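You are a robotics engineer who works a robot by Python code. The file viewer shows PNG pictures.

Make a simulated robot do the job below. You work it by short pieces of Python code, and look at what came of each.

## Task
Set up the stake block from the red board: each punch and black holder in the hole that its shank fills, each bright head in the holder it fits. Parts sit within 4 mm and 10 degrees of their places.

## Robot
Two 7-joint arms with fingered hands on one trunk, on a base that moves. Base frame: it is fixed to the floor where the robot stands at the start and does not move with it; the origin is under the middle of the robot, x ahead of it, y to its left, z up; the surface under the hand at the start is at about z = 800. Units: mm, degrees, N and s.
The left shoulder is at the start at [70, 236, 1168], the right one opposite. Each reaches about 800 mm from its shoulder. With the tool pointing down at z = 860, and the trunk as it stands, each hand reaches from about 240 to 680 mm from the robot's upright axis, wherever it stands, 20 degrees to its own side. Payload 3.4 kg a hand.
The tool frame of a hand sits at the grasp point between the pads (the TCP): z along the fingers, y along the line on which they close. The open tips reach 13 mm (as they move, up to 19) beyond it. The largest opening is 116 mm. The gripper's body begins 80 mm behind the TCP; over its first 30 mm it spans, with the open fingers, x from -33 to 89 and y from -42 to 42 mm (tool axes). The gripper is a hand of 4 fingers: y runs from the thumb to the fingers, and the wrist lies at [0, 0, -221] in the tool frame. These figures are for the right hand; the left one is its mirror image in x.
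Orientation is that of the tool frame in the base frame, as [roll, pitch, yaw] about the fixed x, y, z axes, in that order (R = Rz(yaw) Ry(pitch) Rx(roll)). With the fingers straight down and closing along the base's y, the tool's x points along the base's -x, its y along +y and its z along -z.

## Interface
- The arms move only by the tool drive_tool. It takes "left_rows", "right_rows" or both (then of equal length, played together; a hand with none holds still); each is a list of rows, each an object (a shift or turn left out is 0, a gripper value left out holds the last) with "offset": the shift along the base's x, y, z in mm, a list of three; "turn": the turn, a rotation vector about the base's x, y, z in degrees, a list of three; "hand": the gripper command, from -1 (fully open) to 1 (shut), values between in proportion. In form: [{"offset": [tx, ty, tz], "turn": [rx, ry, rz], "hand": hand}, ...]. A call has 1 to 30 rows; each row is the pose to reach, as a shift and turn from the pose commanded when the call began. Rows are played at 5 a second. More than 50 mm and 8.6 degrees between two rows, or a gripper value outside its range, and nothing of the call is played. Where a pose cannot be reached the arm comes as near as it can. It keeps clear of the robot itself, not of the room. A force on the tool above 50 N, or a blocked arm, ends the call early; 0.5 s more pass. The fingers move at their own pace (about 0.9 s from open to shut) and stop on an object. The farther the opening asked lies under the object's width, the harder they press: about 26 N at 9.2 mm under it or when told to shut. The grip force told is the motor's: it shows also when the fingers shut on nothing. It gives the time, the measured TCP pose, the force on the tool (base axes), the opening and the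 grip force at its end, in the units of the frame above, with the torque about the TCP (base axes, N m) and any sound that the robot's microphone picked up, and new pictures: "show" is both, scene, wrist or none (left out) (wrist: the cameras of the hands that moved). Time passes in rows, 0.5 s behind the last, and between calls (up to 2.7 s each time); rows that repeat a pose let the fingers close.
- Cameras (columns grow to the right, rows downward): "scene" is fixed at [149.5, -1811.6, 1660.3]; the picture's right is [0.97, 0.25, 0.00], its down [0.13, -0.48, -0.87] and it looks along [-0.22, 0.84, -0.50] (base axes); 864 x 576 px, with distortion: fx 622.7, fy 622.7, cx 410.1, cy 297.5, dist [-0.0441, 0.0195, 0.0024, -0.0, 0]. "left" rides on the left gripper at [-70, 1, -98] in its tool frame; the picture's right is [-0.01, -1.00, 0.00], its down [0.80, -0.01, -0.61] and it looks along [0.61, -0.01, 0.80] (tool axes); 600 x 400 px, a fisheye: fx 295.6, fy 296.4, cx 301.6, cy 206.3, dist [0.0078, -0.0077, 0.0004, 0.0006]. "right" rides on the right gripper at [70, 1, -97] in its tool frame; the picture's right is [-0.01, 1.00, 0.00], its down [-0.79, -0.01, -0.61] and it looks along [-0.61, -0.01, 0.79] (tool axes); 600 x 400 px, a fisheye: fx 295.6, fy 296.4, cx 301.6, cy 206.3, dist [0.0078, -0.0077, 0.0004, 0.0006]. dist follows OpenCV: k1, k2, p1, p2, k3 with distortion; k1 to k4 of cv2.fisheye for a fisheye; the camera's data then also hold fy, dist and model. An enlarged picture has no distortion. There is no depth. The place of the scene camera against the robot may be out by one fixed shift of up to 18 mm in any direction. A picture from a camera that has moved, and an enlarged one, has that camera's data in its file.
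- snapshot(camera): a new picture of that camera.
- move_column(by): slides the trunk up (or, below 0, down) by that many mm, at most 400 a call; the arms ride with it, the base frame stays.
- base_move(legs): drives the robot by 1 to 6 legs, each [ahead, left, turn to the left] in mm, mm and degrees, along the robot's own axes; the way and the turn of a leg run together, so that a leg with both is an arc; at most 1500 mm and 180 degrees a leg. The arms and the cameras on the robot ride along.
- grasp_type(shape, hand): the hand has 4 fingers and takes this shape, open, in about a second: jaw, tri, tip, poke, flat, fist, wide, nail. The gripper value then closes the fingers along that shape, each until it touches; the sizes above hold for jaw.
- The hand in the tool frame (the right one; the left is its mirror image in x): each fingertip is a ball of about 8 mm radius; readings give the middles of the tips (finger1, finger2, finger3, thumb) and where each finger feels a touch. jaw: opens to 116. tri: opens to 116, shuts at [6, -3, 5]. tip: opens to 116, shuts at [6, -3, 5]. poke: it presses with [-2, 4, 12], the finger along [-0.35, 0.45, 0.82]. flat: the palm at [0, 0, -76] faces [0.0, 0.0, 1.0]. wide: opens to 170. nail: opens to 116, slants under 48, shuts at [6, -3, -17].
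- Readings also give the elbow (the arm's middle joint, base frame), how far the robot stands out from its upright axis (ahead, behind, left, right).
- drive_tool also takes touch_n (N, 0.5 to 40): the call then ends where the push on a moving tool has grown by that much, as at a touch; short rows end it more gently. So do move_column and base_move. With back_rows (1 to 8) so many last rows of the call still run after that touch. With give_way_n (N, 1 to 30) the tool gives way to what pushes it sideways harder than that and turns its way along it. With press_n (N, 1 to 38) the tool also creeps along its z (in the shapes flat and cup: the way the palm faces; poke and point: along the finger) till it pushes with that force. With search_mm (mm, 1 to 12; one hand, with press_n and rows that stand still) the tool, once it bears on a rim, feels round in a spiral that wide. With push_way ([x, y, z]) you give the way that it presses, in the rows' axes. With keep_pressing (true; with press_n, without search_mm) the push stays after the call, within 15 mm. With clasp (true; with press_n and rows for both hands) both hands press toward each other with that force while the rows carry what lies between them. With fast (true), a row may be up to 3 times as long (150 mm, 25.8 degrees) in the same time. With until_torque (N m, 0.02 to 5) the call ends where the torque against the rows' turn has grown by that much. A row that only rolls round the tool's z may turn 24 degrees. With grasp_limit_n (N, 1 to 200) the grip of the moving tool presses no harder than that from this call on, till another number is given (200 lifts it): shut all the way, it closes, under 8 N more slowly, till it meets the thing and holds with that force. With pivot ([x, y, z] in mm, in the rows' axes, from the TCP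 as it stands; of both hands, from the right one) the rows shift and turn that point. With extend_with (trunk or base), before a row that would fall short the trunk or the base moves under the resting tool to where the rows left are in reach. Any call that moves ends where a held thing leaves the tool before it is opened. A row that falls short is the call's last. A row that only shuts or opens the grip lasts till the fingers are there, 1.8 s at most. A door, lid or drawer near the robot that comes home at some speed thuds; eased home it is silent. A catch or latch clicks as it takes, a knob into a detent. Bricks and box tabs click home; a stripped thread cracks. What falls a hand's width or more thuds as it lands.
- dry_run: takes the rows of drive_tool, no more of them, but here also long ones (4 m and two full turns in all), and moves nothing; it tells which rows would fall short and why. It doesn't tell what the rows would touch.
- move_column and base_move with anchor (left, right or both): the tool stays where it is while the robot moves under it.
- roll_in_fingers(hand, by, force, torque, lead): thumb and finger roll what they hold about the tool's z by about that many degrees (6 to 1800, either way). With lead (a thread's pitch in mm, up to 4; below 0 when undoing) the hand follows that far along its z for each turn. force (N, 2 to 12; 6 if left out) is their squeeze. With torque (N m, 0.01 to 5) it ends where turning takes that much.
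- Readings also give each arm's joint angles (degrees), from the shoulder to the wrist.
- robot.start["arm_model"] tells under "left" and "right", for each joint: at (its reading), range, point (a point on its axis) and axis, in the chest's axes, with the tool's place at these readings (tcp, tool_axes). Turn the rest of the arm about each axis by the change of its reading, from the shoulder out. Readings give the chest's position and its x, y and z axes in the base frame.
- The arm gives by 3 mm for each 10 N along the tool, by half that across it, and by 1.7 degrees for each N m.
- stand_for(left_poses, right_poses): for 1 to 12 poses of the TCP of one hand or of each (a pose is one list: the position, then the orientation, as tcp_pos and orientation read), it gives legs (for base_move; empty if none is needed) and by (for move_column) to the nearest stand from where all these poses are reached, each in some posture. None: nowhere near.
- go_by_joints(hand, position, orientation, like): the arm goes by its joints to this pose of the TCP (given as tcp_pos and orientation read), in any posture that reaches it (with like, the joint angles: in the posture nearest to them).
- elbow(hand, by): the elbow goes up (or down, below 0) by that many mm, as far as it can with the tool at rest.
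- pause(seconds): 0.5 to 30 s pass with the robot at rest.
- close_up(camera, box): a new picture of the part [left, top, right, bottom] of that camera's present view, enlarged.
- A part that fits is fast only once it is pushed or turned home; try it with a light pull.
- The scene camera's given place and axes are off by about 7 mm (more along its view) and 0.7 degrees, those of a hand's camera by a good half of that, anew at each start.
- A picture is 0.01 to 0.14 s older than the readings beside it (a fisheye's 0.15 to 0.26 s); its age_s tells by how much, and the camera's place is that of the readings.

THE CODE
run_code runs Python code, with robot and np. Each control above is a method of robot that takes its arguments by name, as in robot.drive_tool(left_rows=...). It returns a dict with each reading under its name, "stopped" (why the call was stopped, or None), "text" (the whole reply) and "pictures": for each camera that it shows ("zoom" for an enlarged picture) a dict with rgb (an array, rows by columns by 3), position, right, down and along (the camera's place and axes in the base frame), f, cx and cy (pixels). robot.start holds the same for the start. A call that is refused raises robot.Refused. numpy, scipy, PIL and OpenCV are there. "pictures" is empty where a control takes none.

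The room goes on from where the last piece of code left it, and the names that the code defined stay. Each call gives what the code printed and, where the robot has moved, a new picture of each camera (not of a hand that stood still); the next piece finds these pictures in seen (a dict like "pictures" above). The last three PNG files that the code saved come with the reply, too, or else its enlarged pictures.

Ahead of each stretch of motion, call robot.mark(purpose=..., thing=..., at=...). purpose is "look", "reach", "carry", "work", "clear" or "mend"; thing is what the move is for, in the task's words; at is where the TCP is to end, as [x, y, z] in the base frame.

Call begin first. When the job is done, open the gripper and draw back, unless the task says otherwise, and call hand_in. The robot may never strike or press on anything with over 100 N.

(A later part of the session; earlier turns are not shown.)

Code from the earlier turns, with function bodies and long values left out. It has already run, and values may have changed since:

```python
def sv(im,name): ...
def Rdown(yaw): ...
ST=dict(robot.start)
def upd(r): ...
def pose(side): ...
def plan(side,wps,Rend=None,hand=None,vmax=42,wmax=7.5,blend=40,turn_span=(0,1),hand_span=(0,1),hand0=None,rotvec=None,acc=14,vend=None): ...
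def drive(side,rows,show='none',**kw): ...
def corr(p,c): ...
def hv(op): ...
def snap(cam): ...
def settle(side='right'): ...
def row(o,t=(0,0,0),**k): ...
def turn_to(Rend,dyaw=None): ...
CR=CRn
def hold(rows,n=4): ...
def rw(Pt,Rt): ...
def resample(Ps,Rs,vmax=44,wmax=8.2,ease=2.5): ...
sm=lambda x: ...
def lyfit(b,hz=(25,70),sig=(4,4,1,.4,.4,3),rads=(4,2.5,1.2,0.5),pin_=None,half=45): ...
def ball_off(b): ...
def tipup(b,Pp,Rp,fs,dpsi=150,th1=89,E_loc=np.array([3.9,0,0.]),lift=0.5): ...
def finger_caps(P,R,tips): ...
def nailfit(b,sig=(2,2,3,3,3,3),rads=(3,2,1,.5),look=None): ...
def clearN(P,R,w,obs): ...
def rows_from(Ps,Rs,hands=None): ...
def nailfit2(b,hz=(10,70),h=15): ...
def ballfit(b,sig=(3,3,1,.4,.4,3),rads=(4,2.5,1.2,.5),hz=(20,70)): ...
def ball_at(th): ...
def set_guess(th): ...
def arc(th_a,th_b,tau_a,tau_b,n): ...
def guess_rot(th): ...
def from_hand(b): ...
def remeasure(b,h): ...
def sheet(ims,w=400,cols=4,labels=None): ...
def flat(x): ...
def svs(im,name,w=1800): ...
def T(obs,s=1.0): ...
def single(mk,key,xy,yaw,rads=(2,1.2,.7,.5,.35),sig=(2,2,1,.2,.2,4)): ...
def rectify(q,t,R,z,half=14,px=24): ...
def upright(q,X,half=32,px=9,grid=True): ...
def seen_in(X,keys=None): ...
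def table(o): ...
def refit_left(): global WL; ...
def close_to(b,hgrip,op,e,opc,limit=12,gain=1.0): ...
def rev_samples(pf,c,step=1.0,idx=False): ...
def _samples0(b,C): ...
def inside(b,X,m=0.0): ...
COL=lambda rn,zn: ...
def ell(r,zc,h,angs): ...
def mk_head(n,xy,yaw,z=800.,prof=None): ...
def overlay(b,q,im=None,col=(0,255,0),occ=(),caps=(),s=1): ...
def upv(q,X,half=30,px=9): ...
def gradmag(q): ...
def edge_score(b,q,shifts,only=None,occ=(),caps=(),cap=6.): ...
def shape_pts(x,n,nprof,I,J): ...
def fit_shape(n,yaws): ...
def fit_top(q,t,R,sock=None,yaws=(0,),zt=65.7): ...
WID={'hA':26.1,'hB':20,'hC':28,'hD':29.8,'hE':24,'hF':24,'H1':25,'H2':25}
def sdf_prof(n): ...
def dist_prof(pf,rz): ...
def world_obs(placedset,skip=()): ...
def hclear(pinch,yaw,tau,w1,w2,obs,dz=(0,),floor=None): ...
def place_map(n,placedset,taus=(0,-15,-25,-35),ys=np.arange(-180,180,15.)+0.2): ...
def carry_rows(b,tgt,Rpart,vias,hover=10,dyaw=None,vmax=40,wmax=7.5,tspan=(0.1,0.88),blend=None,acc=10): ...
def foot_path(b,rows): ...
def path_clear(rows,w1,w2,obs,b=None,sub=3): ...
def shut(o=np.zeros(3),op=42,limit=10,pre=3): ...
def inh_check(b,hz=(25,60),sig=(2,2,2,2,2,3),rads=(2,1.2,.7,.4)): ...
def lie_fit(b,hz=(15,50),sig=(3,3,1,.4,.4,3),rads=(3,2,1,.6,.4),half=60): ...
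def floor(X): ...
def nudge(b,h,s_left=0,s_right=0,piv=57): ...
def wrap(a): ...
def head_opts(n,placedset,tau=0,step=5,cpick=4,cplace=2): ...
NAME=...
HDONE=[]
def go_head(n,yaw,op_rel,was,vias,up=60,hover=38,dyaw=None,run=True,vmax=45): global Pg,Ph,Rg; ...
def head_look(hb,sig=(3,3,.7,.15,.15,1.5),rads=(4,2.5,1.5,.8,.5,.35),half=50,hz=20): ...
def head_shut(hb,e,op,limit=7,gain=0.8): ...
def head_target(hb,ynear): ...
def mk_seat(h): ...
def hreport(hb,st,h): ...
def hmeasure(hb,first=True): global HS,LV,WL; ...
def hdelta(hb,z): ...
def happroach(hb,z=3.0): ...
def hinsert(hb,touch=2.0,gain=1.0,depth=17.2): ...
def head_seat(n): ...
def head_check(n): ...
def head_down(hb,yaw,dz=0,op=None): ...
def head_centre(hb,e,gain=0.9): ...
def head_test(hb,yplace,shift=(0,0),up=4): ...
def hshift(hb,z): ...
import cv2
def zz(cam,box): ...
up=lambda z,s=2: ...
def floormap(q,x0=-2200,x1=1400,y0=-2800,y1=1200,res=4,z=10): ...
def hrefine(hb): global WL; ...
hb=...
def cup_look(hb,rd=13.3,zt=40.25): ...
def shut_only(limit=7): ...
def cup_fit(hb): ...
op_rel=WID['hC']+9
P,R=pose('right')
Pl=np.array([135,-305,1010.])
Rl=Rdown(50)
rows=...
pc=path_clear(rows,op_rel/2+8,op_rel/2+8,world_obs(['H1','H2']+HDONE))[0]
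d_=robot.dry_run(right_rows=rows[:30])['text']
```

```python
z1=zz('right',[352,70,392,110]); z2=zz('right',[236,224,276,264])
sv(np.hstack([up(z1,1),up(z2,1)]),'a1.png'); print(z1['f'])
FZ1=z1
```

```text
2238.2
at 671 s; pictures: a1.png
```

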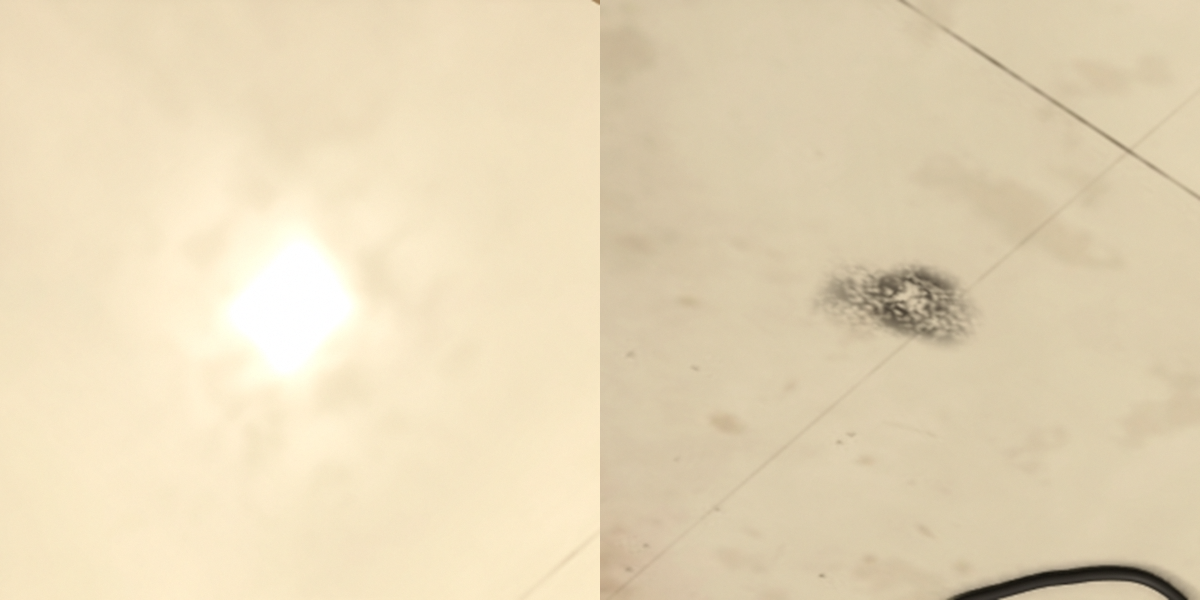

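```python
T=[[zz('right',[x,y,x+120,y+120])['rgb'] for x in (220,330,440)] for y in (0,110)]
sv(np.vstack([np.hstack(t) for t in T]),'a1.png')
T=[[zz('right',[x,y,x+120,y+120])['rgb'] for x in xs] for y,xs in ((0,(10,115,470)),(110,(10,115,470)))]
sv(np.vstack([np.hstack(t) for t in T]),'a2.png')
T=[[zz('right',[x,y,x+120,y+120])['rgb'] for x in xs] for y,xs in ((200,(160,270,370)),(280,(180,290,475)))]
sv(np.vstack([np.hstack(t) for t in T]),'a3.png')
```

```text
at 671 s; pictures: a1.png, a2.png, a3.png
```

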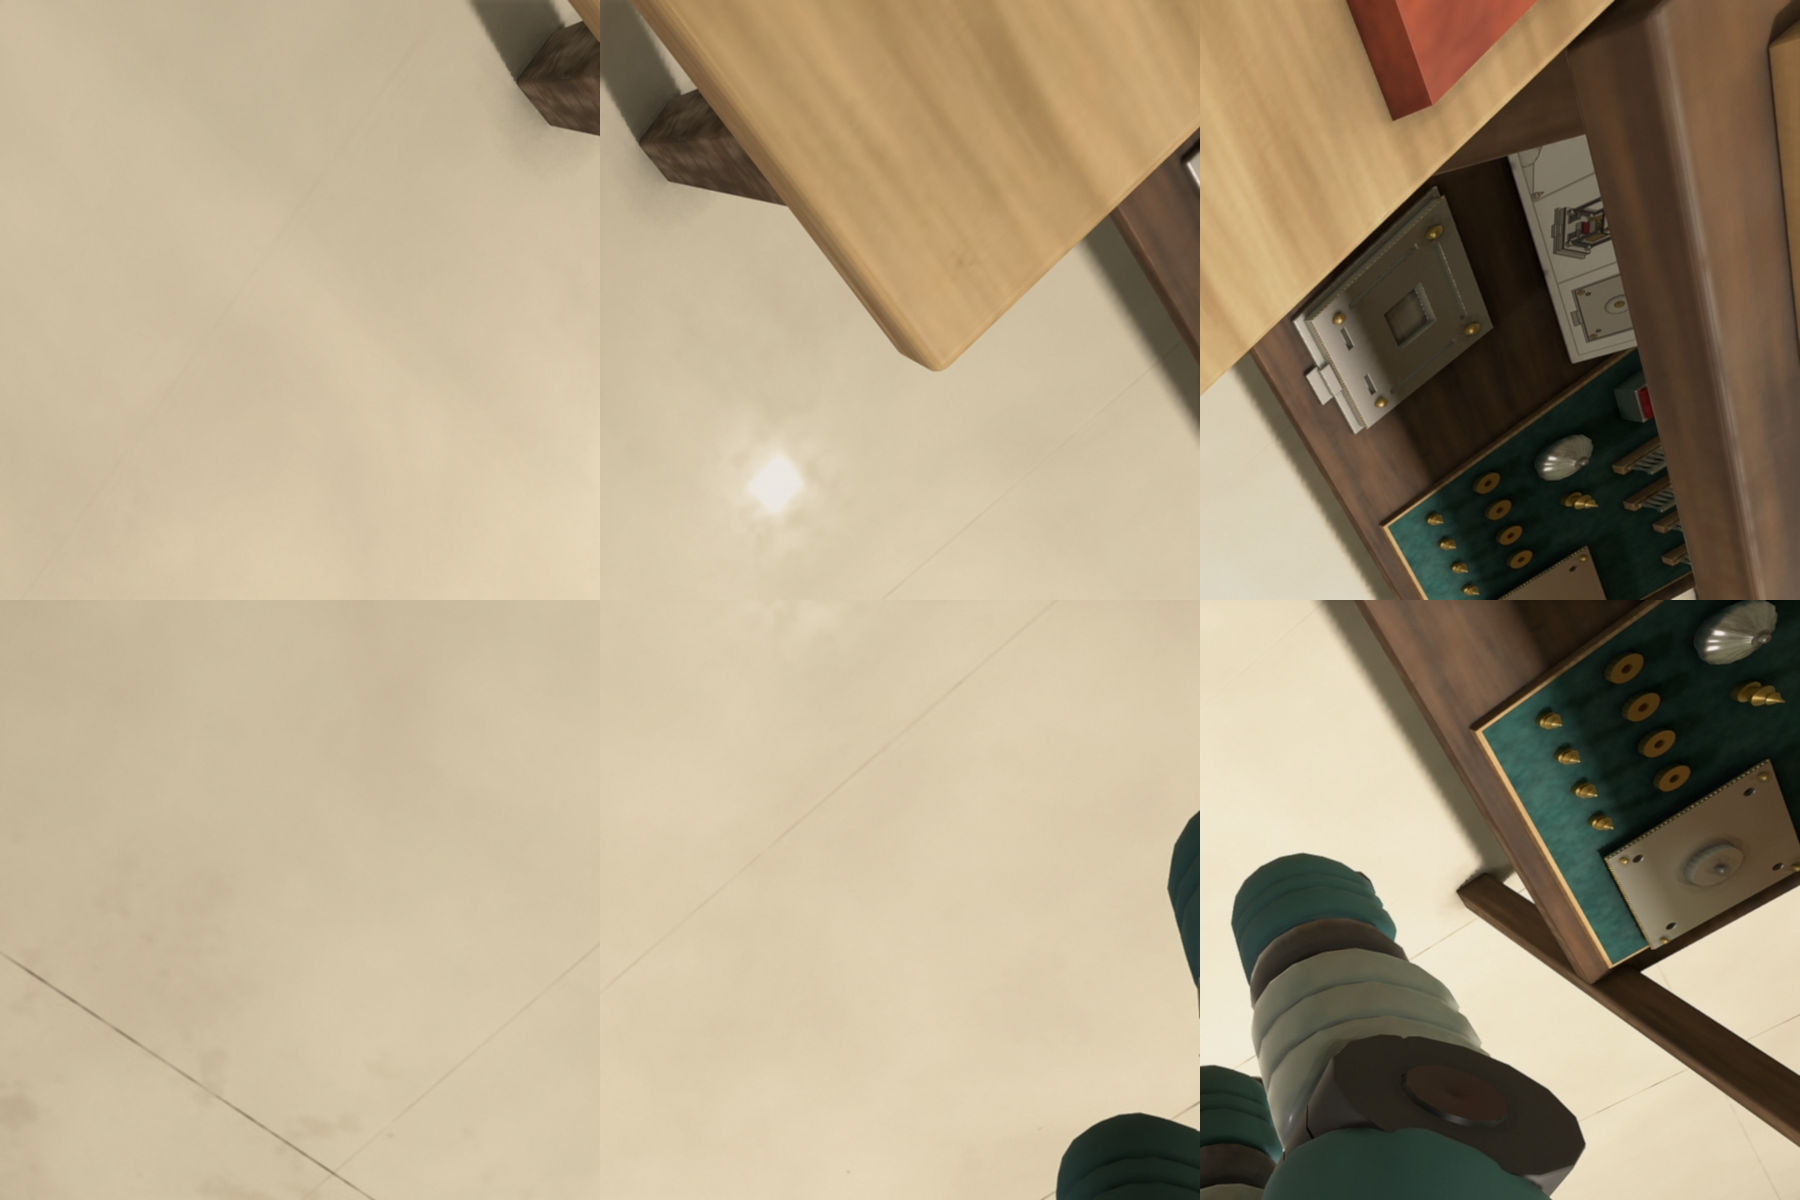

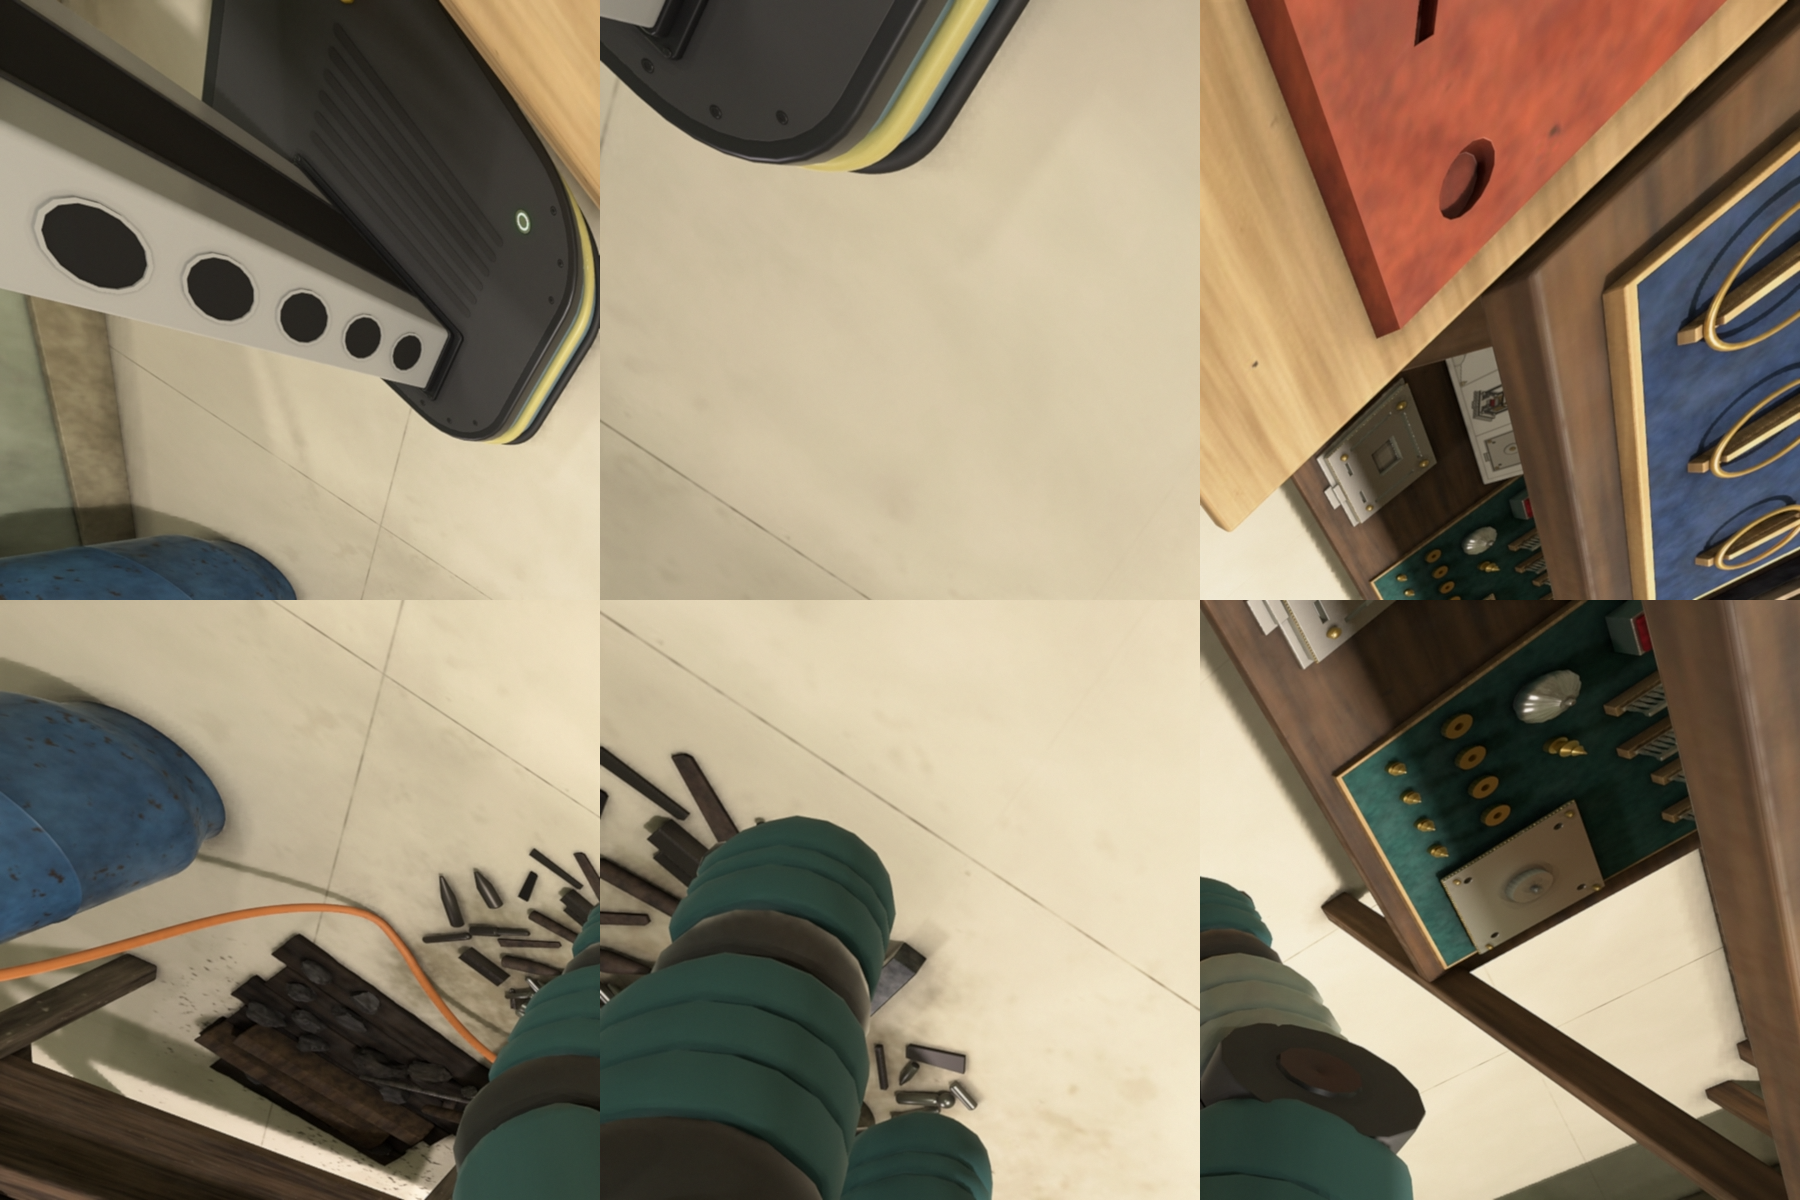

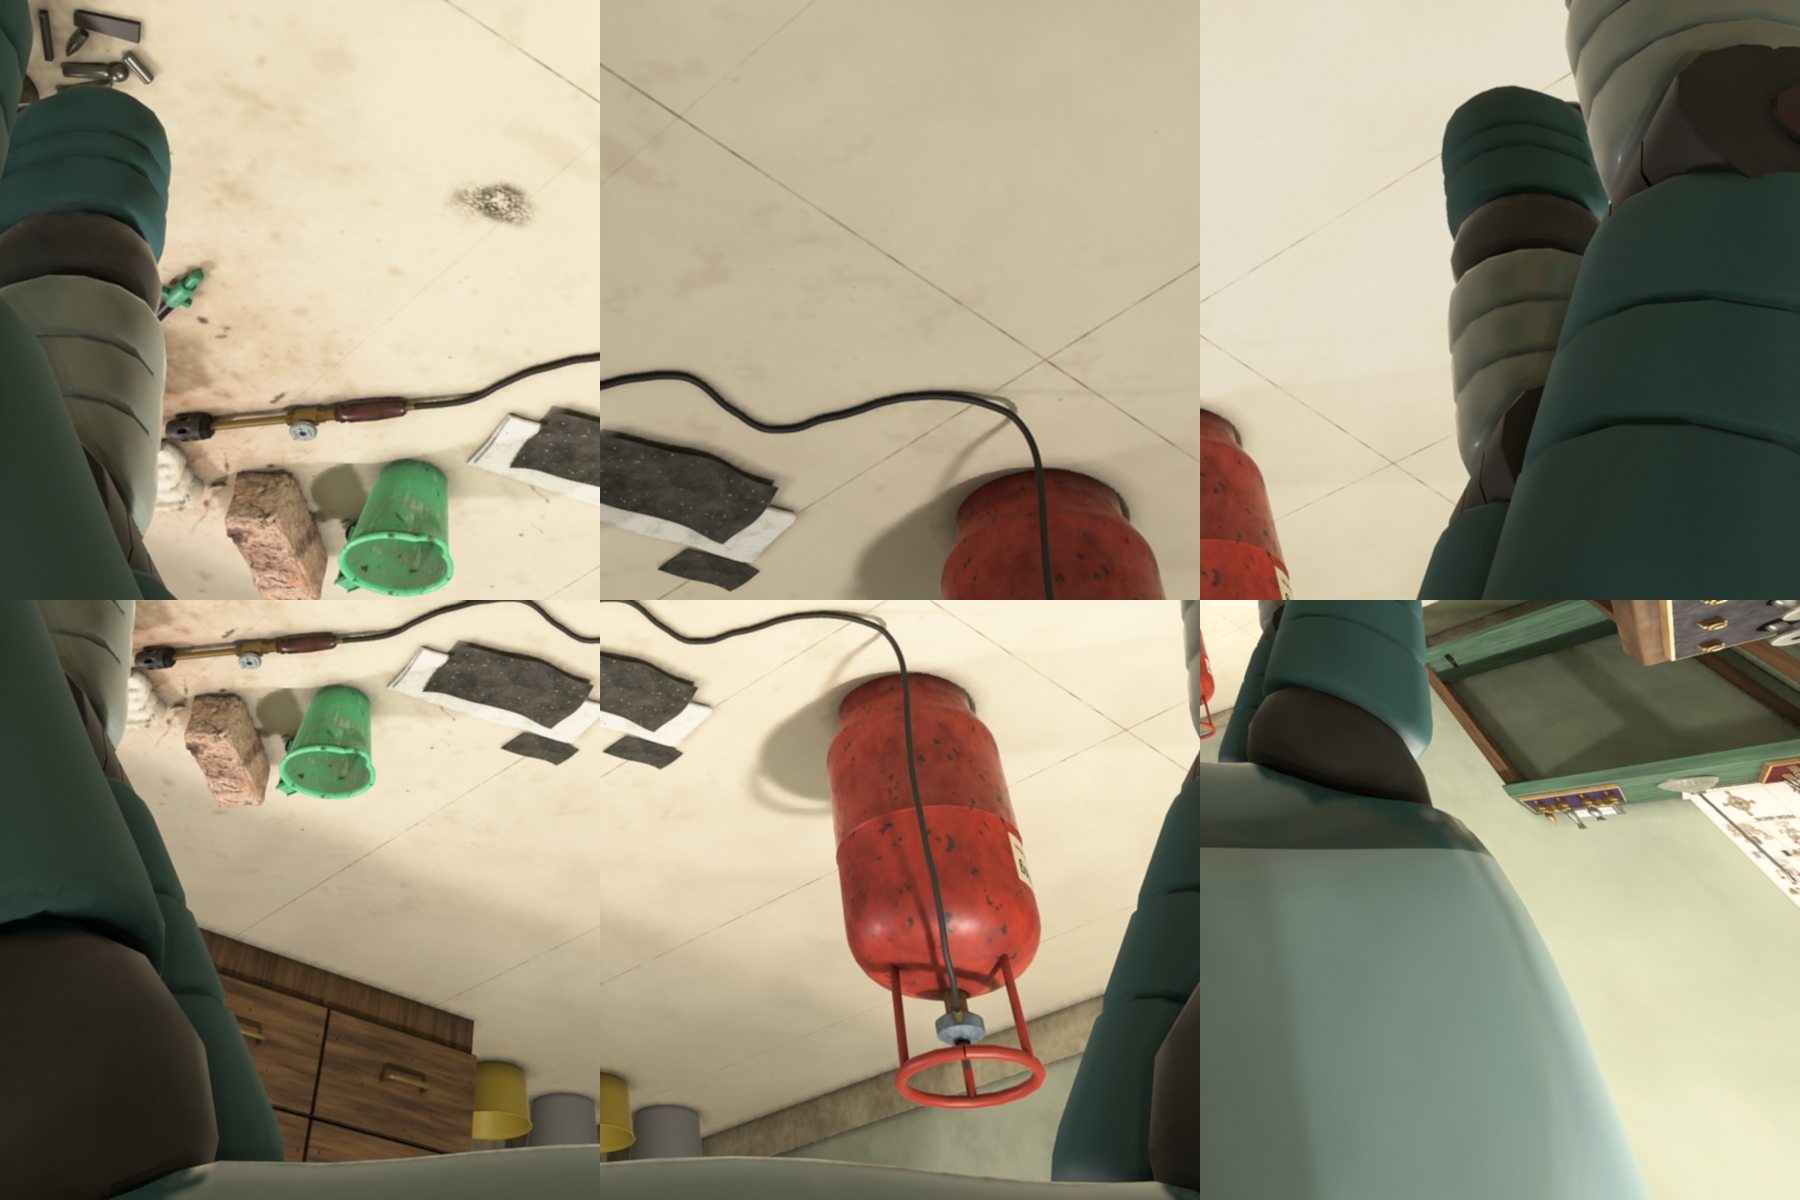

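```python
qs=snap('scene')
im=floormap(qs,x0=-1400,x1=500,y0=-600,y1=1100,res=2,z=0)
def px(x,y): return (int((1100-y)/2),int((500-x)/2))
for (bx,by),col in (((11,275),(0,255,0)),((-444,205),(255,0,0))):
    cv2.rectangle(im,px(bx+250,by+200),px(bx-263,by-200),col,1)
    cv2.circle(im,px(bx+235,by+514),4,col,-1)
for x in range(-1250,500,250):
    for y in range(-500,1100,250): cv2.drawMarker(im,px(x,y),(255,0,255),0,6)
sv(im,'a1.png'); print(ST['text'][-420:] if 'text' in ST else '')
print(robot.start['arm_model']['right'])
```

```text
4, 66.0, 4.8], [-18.9, 66.2, 5.8], [-19.3, -66.2, 5.0], [18.5, -66.2, 4.7]]
right_joint angles: [79.4, 50.7, -57.2, 112.1, -87.1, 115.2, 150.2]
right_elbow: [264.1, -429.7, 1146.8]
trunk travel left (down, up): [-675.0, 265.0]
robot x, y, heading: [-4.0, -0.3, 0.2]
stands out: [534.0, 263.0, 437.0, 507.0]
chest position: [3.0, -0.2, 1168.4]
chest axes: [[1.0, 0.0, -0.0029], [0.0, 1.0, 0.0004], [0.0029, -0.0004, 1.0]]
{'at': [79.37, 50.67, -57.17, 112.14, -87.11, 115.2, 150.16], 'range': [[-66.0, 170.0], [-23.0, 147.0], [-147.0, 147.0], [2.0, 144.0], [-164.0, 164.0], [-115.0, 115.0], [-172.0, 172.0]], 'point': [[66.7, -168.8, 0.3], [66.7, -235.7, 0.4], [117.8, -299.1, -9.1], [258.3, -432.0, -19.2], [326.3, -370.5, 23.8], [418.9, -208.5, 112.0], [419.1, -208.5, 57.0]], 'axis': [[0.0, -1.0, 0.0004], [-0.1817, -0.0004, -0.9834], [0.6233, -0.7735, -0.1149], [-0.2597, -0.3433, 0.9026], [0.4484, 0.785, 0.4275], [-0.8673, 0.4977, -0.0043], [0.0048, -0.0004, -1.0]], 'slides': [False, False, False, False, False, False, False], 'tcp': [419.9, -208.6, -109.4], 'tool_axes': [[-1.0, 0.0001, -0.0048], [0.0001, 1.0, -0.0004], [0.0048, -0.0004, -1.0]]}
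at 671 s; pictures: a1.png
```

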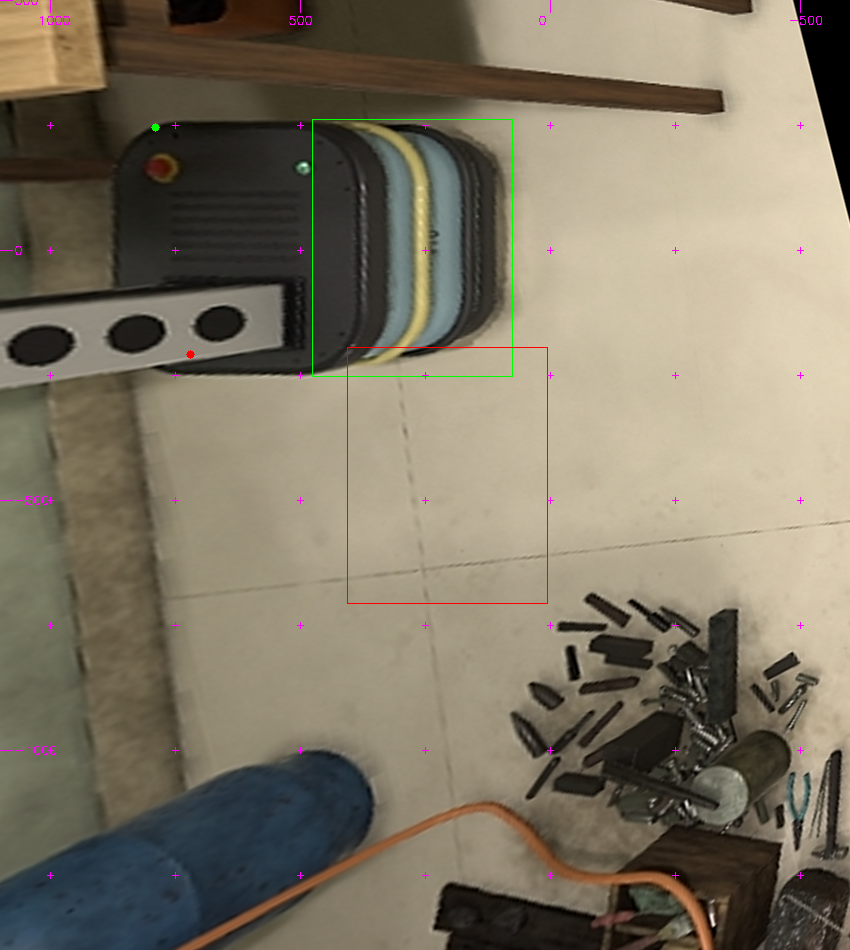

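```python
SC0=np.mean([snap('scene')['rgb'].astype(float) for k in range(2)],0)
LEFT0=(pose('left'),list(ST['left_joint angles']),list(ST['chest position']),list(ST['robot x, y, heading']))
robot.mark(purpose='mend',thing='fallen bright head (find it on the floor)',at=[-320.,-345.,1009.])
r=upd(robot.base_move(legs=[[-455,-38,0]])); print(r['text'])
```

```text
time_s: 673.5
left_tcp_pos: [5.5, 415.8, 998.7]
left_orientation: [180.0, -35.2, -108.2]
left_contact_force: [0.0, 0.5, -0.2]
left_ft_torque: [-0.01, 0.03, -0.01]
left_opening: 167.6
left_gripper_force: 0.1
left_shape: wide
left_fingertips: [[-18.9, 94.3, -13.8], [18.5, 91.7, -11.9], [18.8, -94.5, -12.7], [-19.2, -92.7, -12.1]]
left_joint angles: [72.9, 56.7, -93.3, 90.8, -63.0, 65.5, 4.3]
left_elbow: [-205.4, 687.8, 1275.8]
right_tcp_pos: [-322.3, -340.9, 1008.6]
right_orientation: [-179.8, 0.0, 49.1]
right_contact_force: [0.2, -0.4, 0.6]
right_ft_torque: [0.0, 0.04, -0.02]
right_opening: 116.2
right_gripper_force: 0.1
right_shape: tip
right_fingertips: [[19.5, 66.0, 4.8], [-19.2, 66.2, 4.3], [-18.9, -66.3, 4.6], [19.6, -65.9, 5.4]]
right_joint angles: [66.7, 136.4, -102.6, 114.7, -85.4, 57.1, -164.5]
right_elbow: [-543.9, -205.2, 1395.1]
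trunk travel left (down, up): [-835.0, 105.0]
robot x, y, heading: [-444.1, 238.2, -0.3]
stands out: [557.0, 263.0, 513.0, 649.0]
chest position: [-441.2, 237.6, 1328.3]
chest axes: [[1.0, -0.0062, -0.0027], [0.0062, 1.0, 0.0007], [0.0027, -0.0007, 1.0]]
at 674 s; pictures: scene, right, left
```

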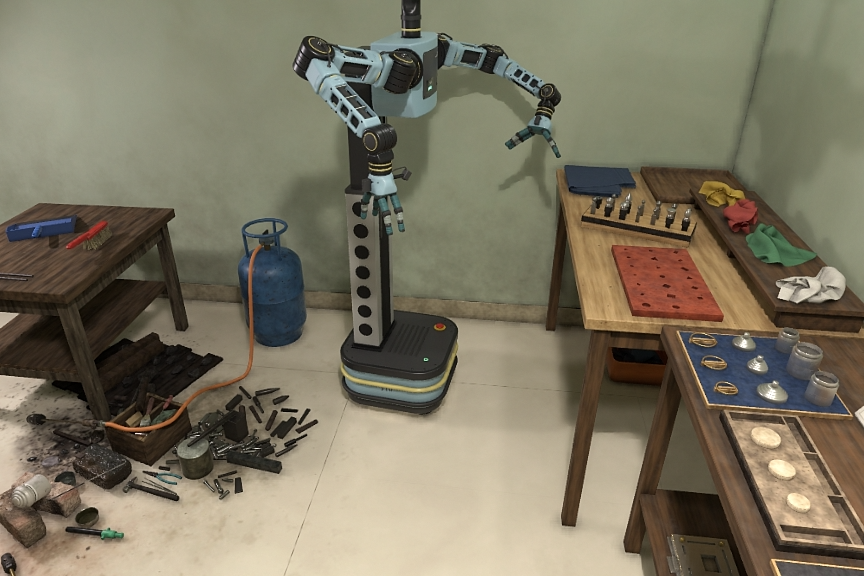

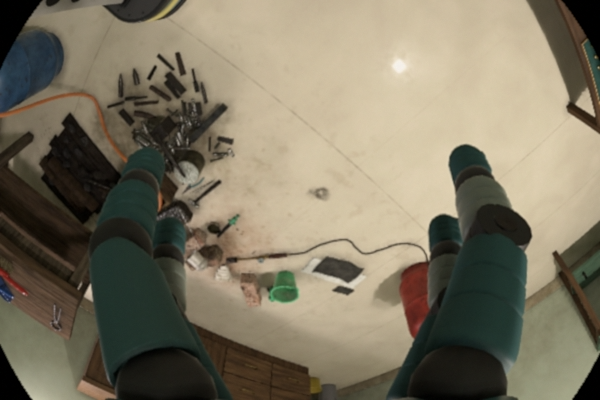

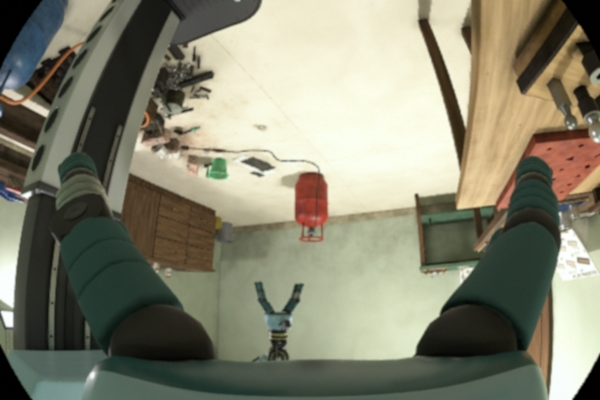

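```python
a=zz('scene',[440,300,620,420]); b=zz('scene',[330,360,510,480]); c=zz('scene',[520,280,640,360]); d=zz('scene',[600,470,750,570])
sv(np.vstack([np.hstack([a['rgb'],b['rgb']]),np.hstack([c['rgb'],d['rgb']])]),'a1.png')
T=[[zz('left',[x,y,x+110,y+110])['rgb'] for x in xs] for y,xs in ((0,(200,300,390)),(100,(200,300,390)))]
sv(np.vstack([np.hstack(t) for t in T])[::-1,::-1],'a2.png')
T=[[zz('right',[x,y,x+110,y+110])['rgb'] for x in xs] for y,xs in ((0,(100,400,490)),(100,(100,400,490)))]
sv(np.vstack([np.hstack(t) for t in T]),'a3.png')
```

```text
at 674 s; pictures: a1.png, a2.png, a3.png
```

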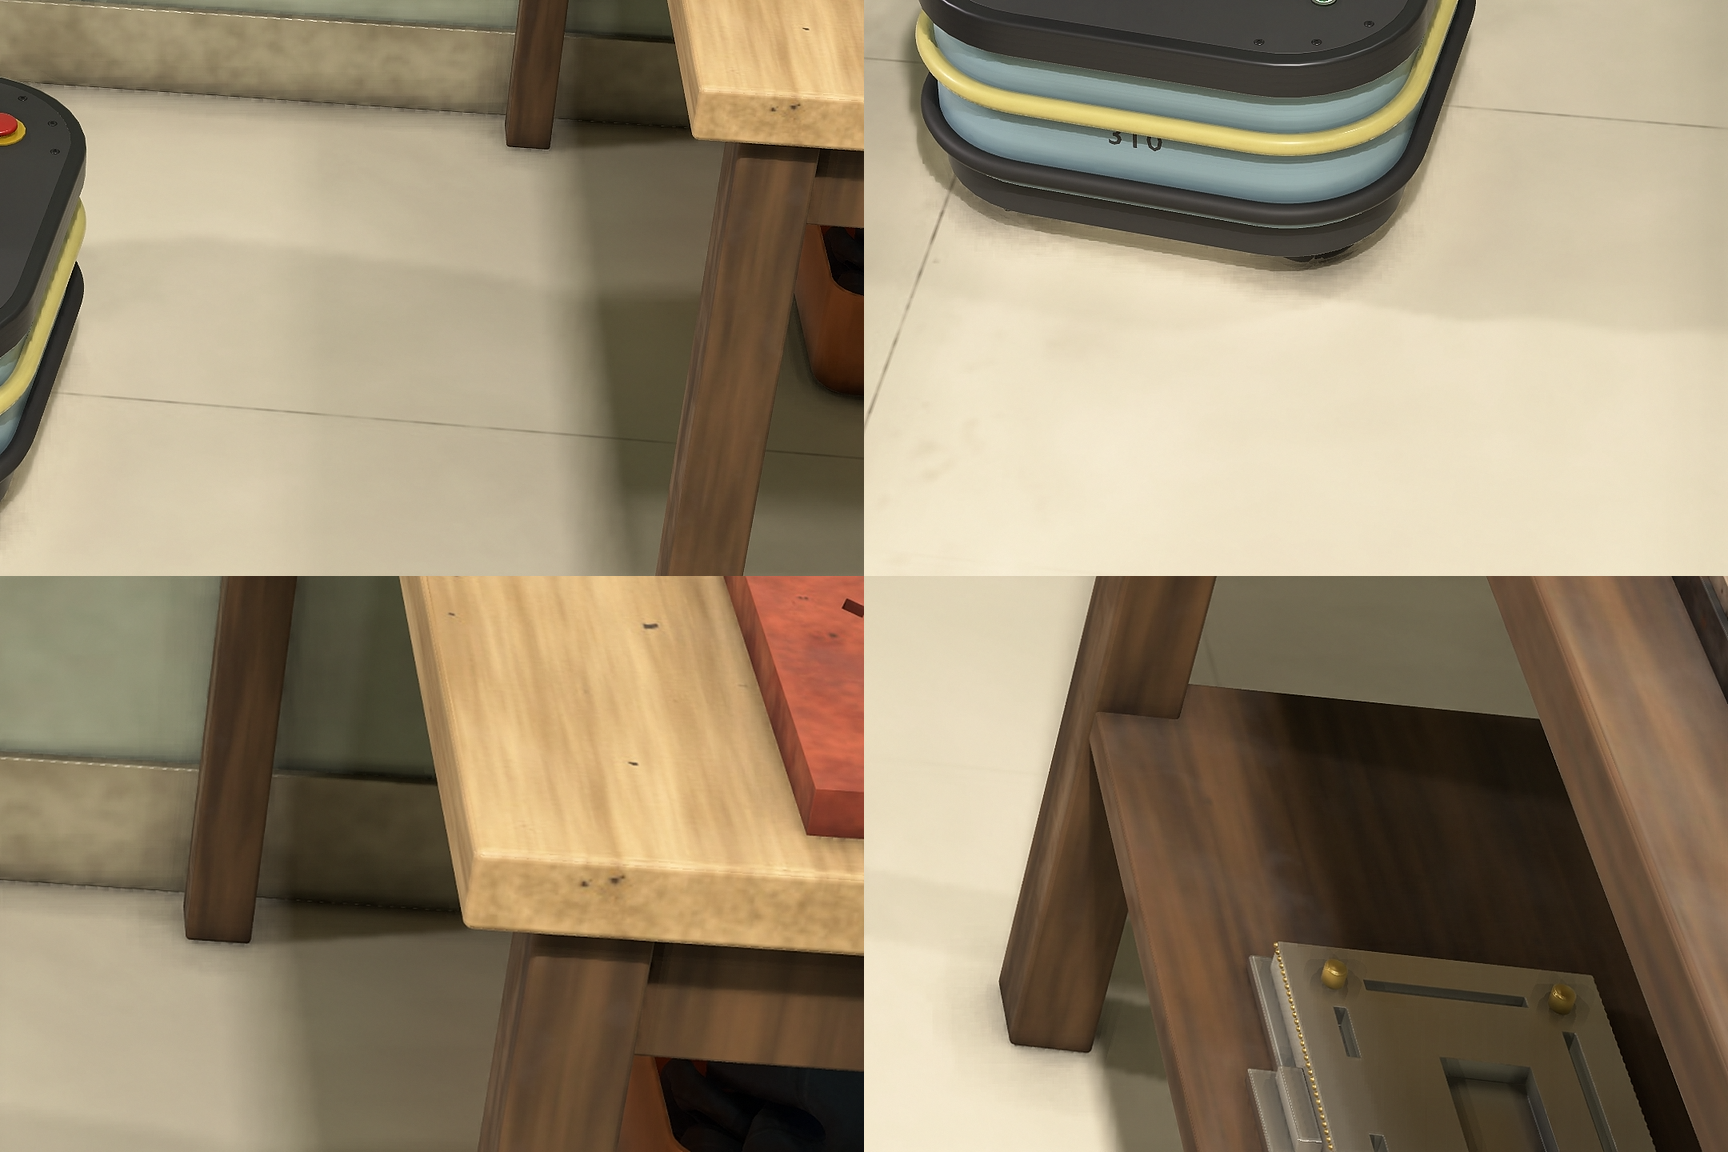

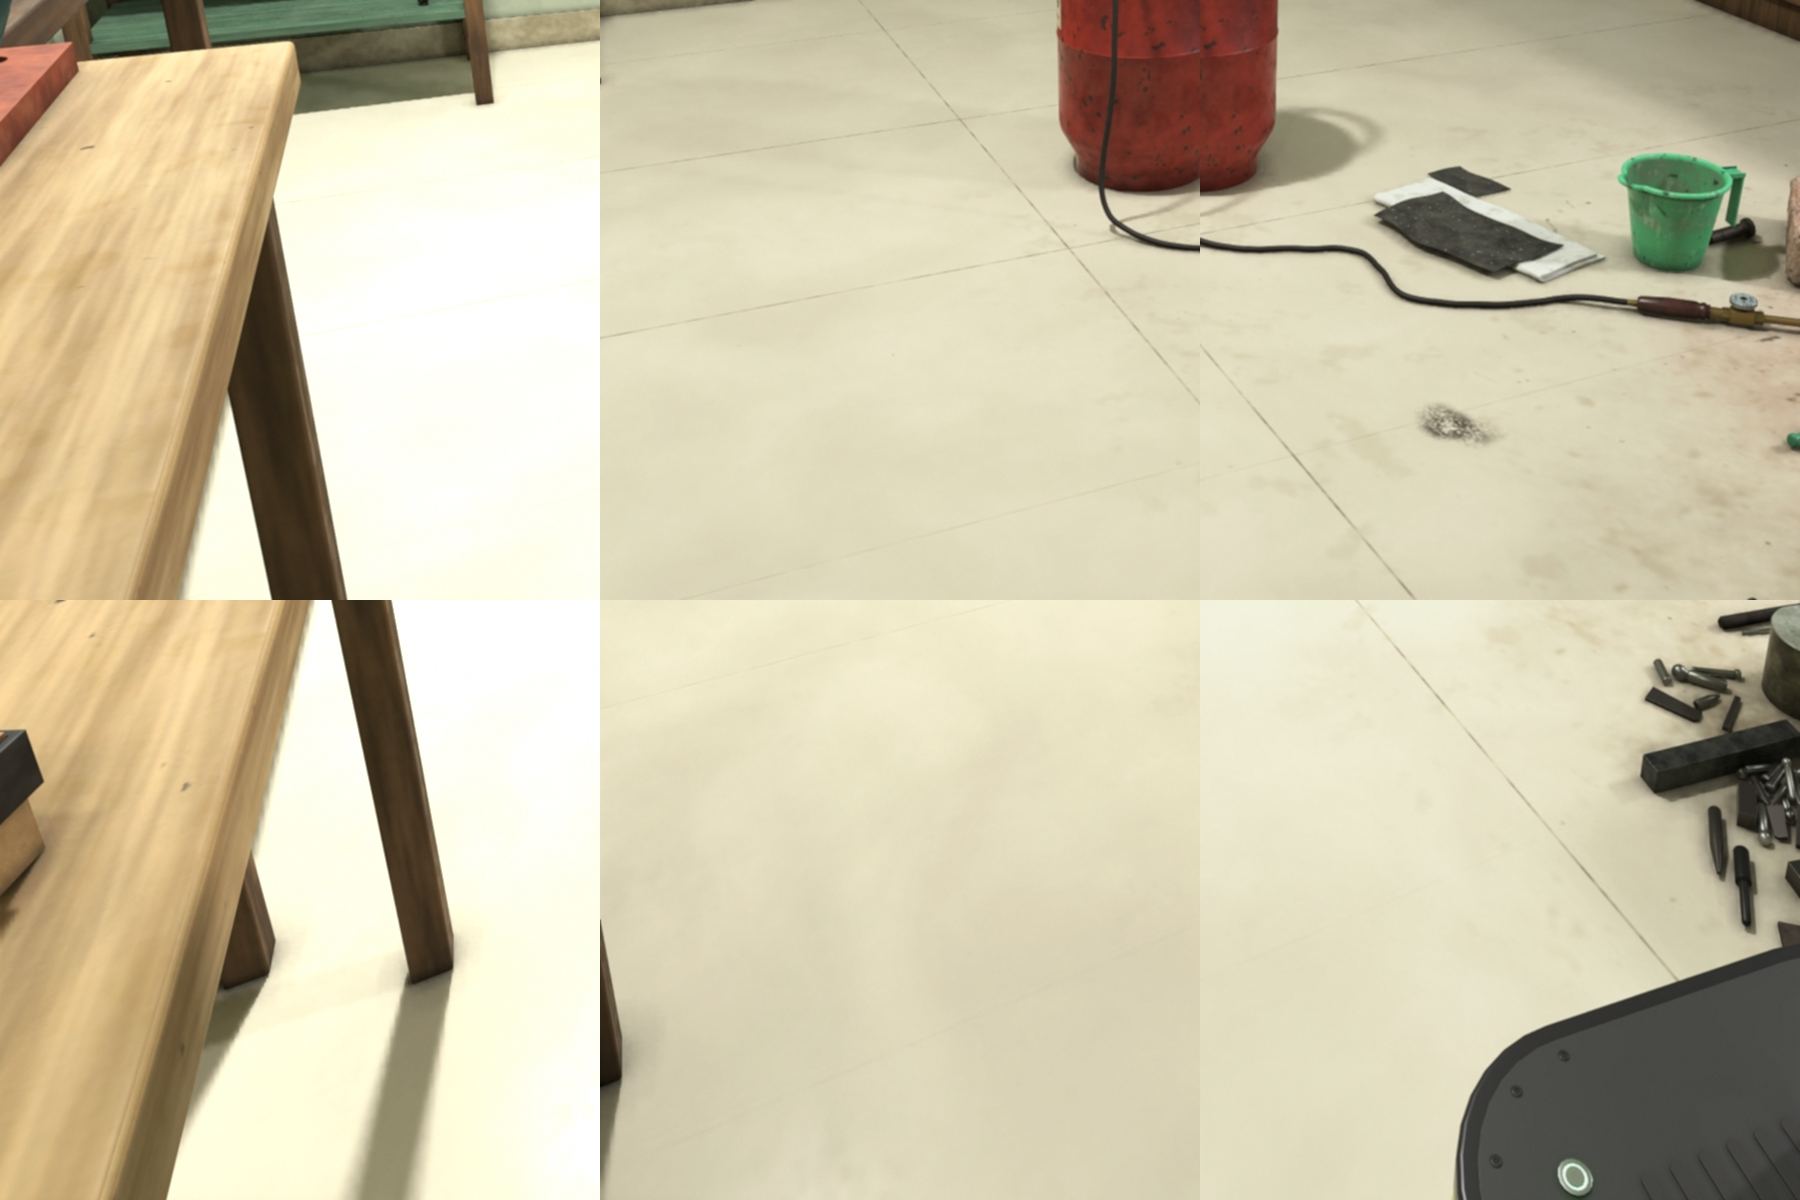

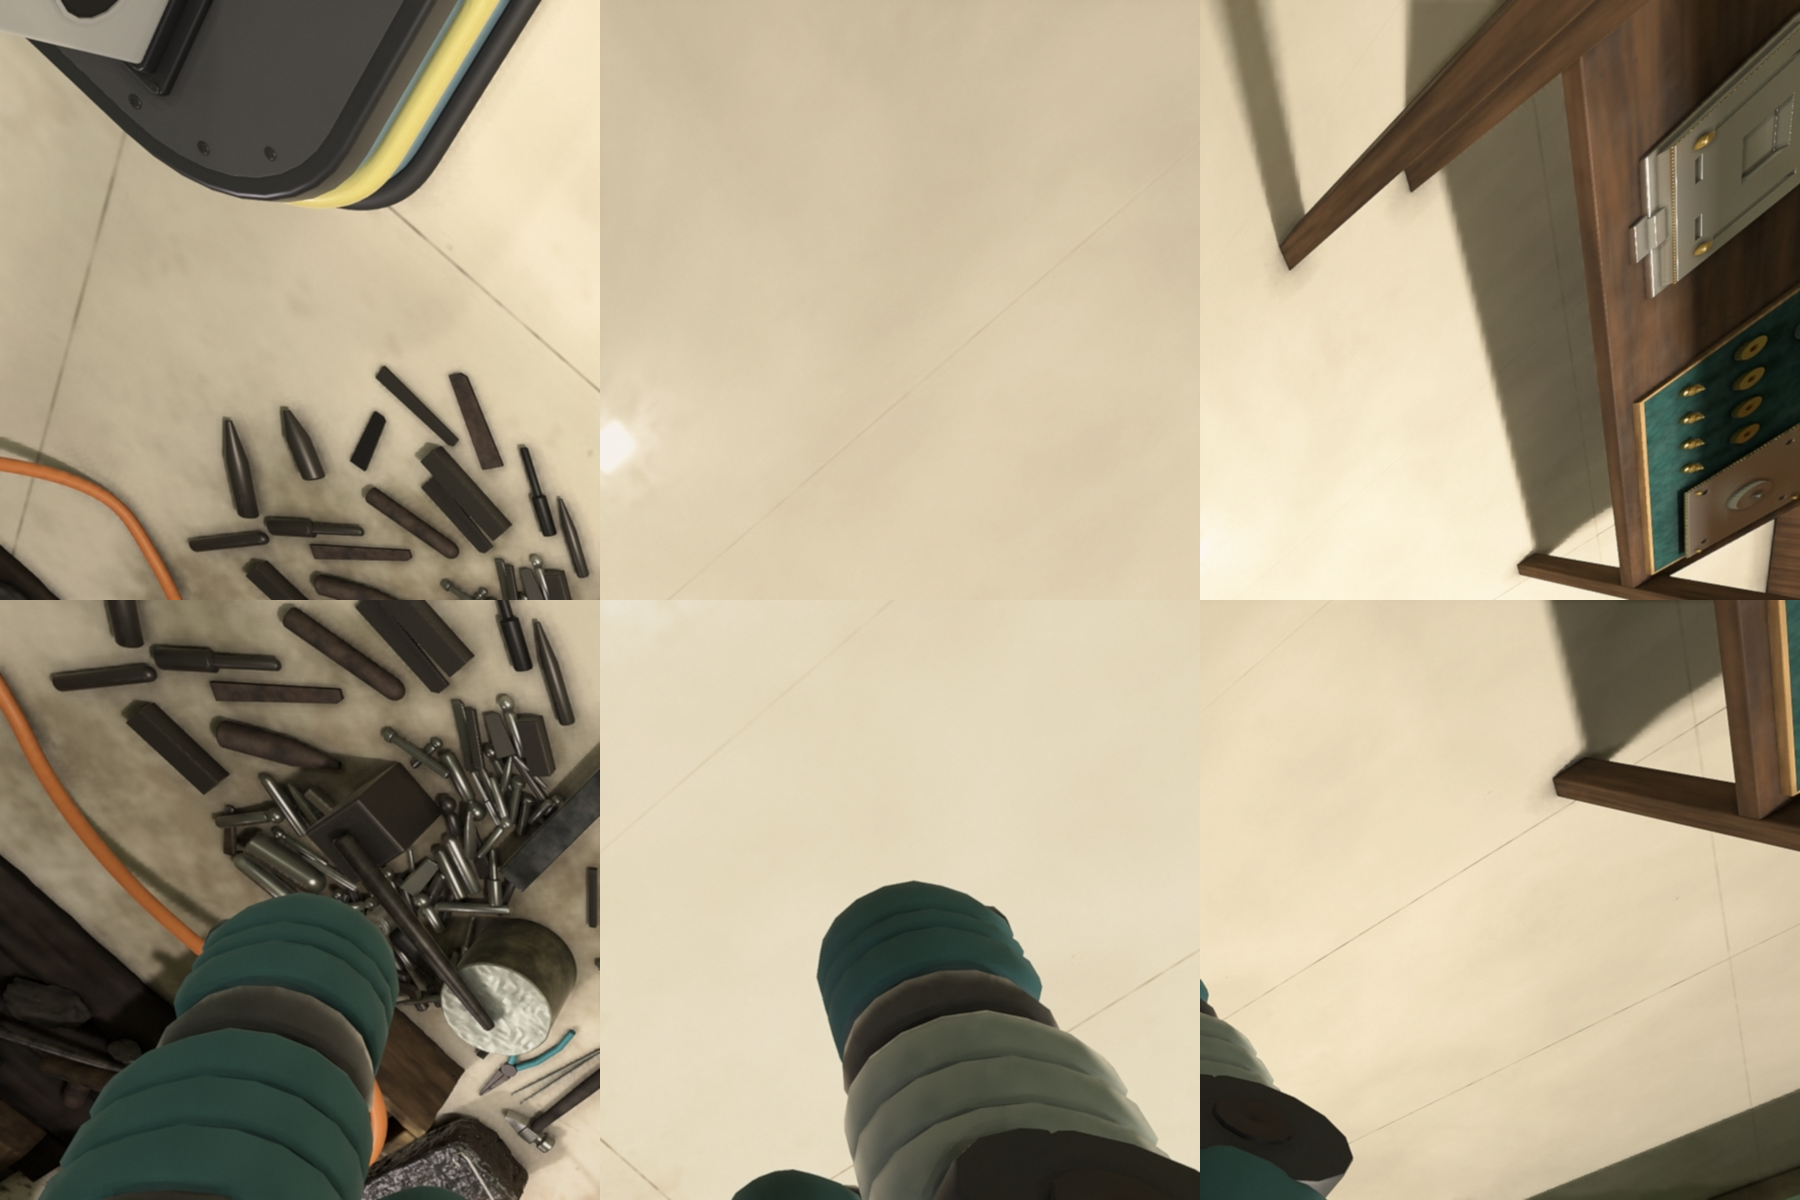

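```python
T=[[zz('left',[x,y,x+70,y+70])['rgb'] for x in xs] for y,xs in ((175,(330,385,440)),(180,(155,215,275)))]
sv(np.vstack([np.hstack(t) for t in T])[::-1,::-1],'a1.png')
T=[[zz('right',[x,y,x+110,y+110])['rgb'] for x in xs] for y,xs in ((200,(170,290,490)),(290,(200,300,490)))]
sv(np.vstack([np.hstack(t) for t in T])[::-1,::-1],'a2.png')
```

```text
at 674 s; pictures: a1.png, a2.png
```

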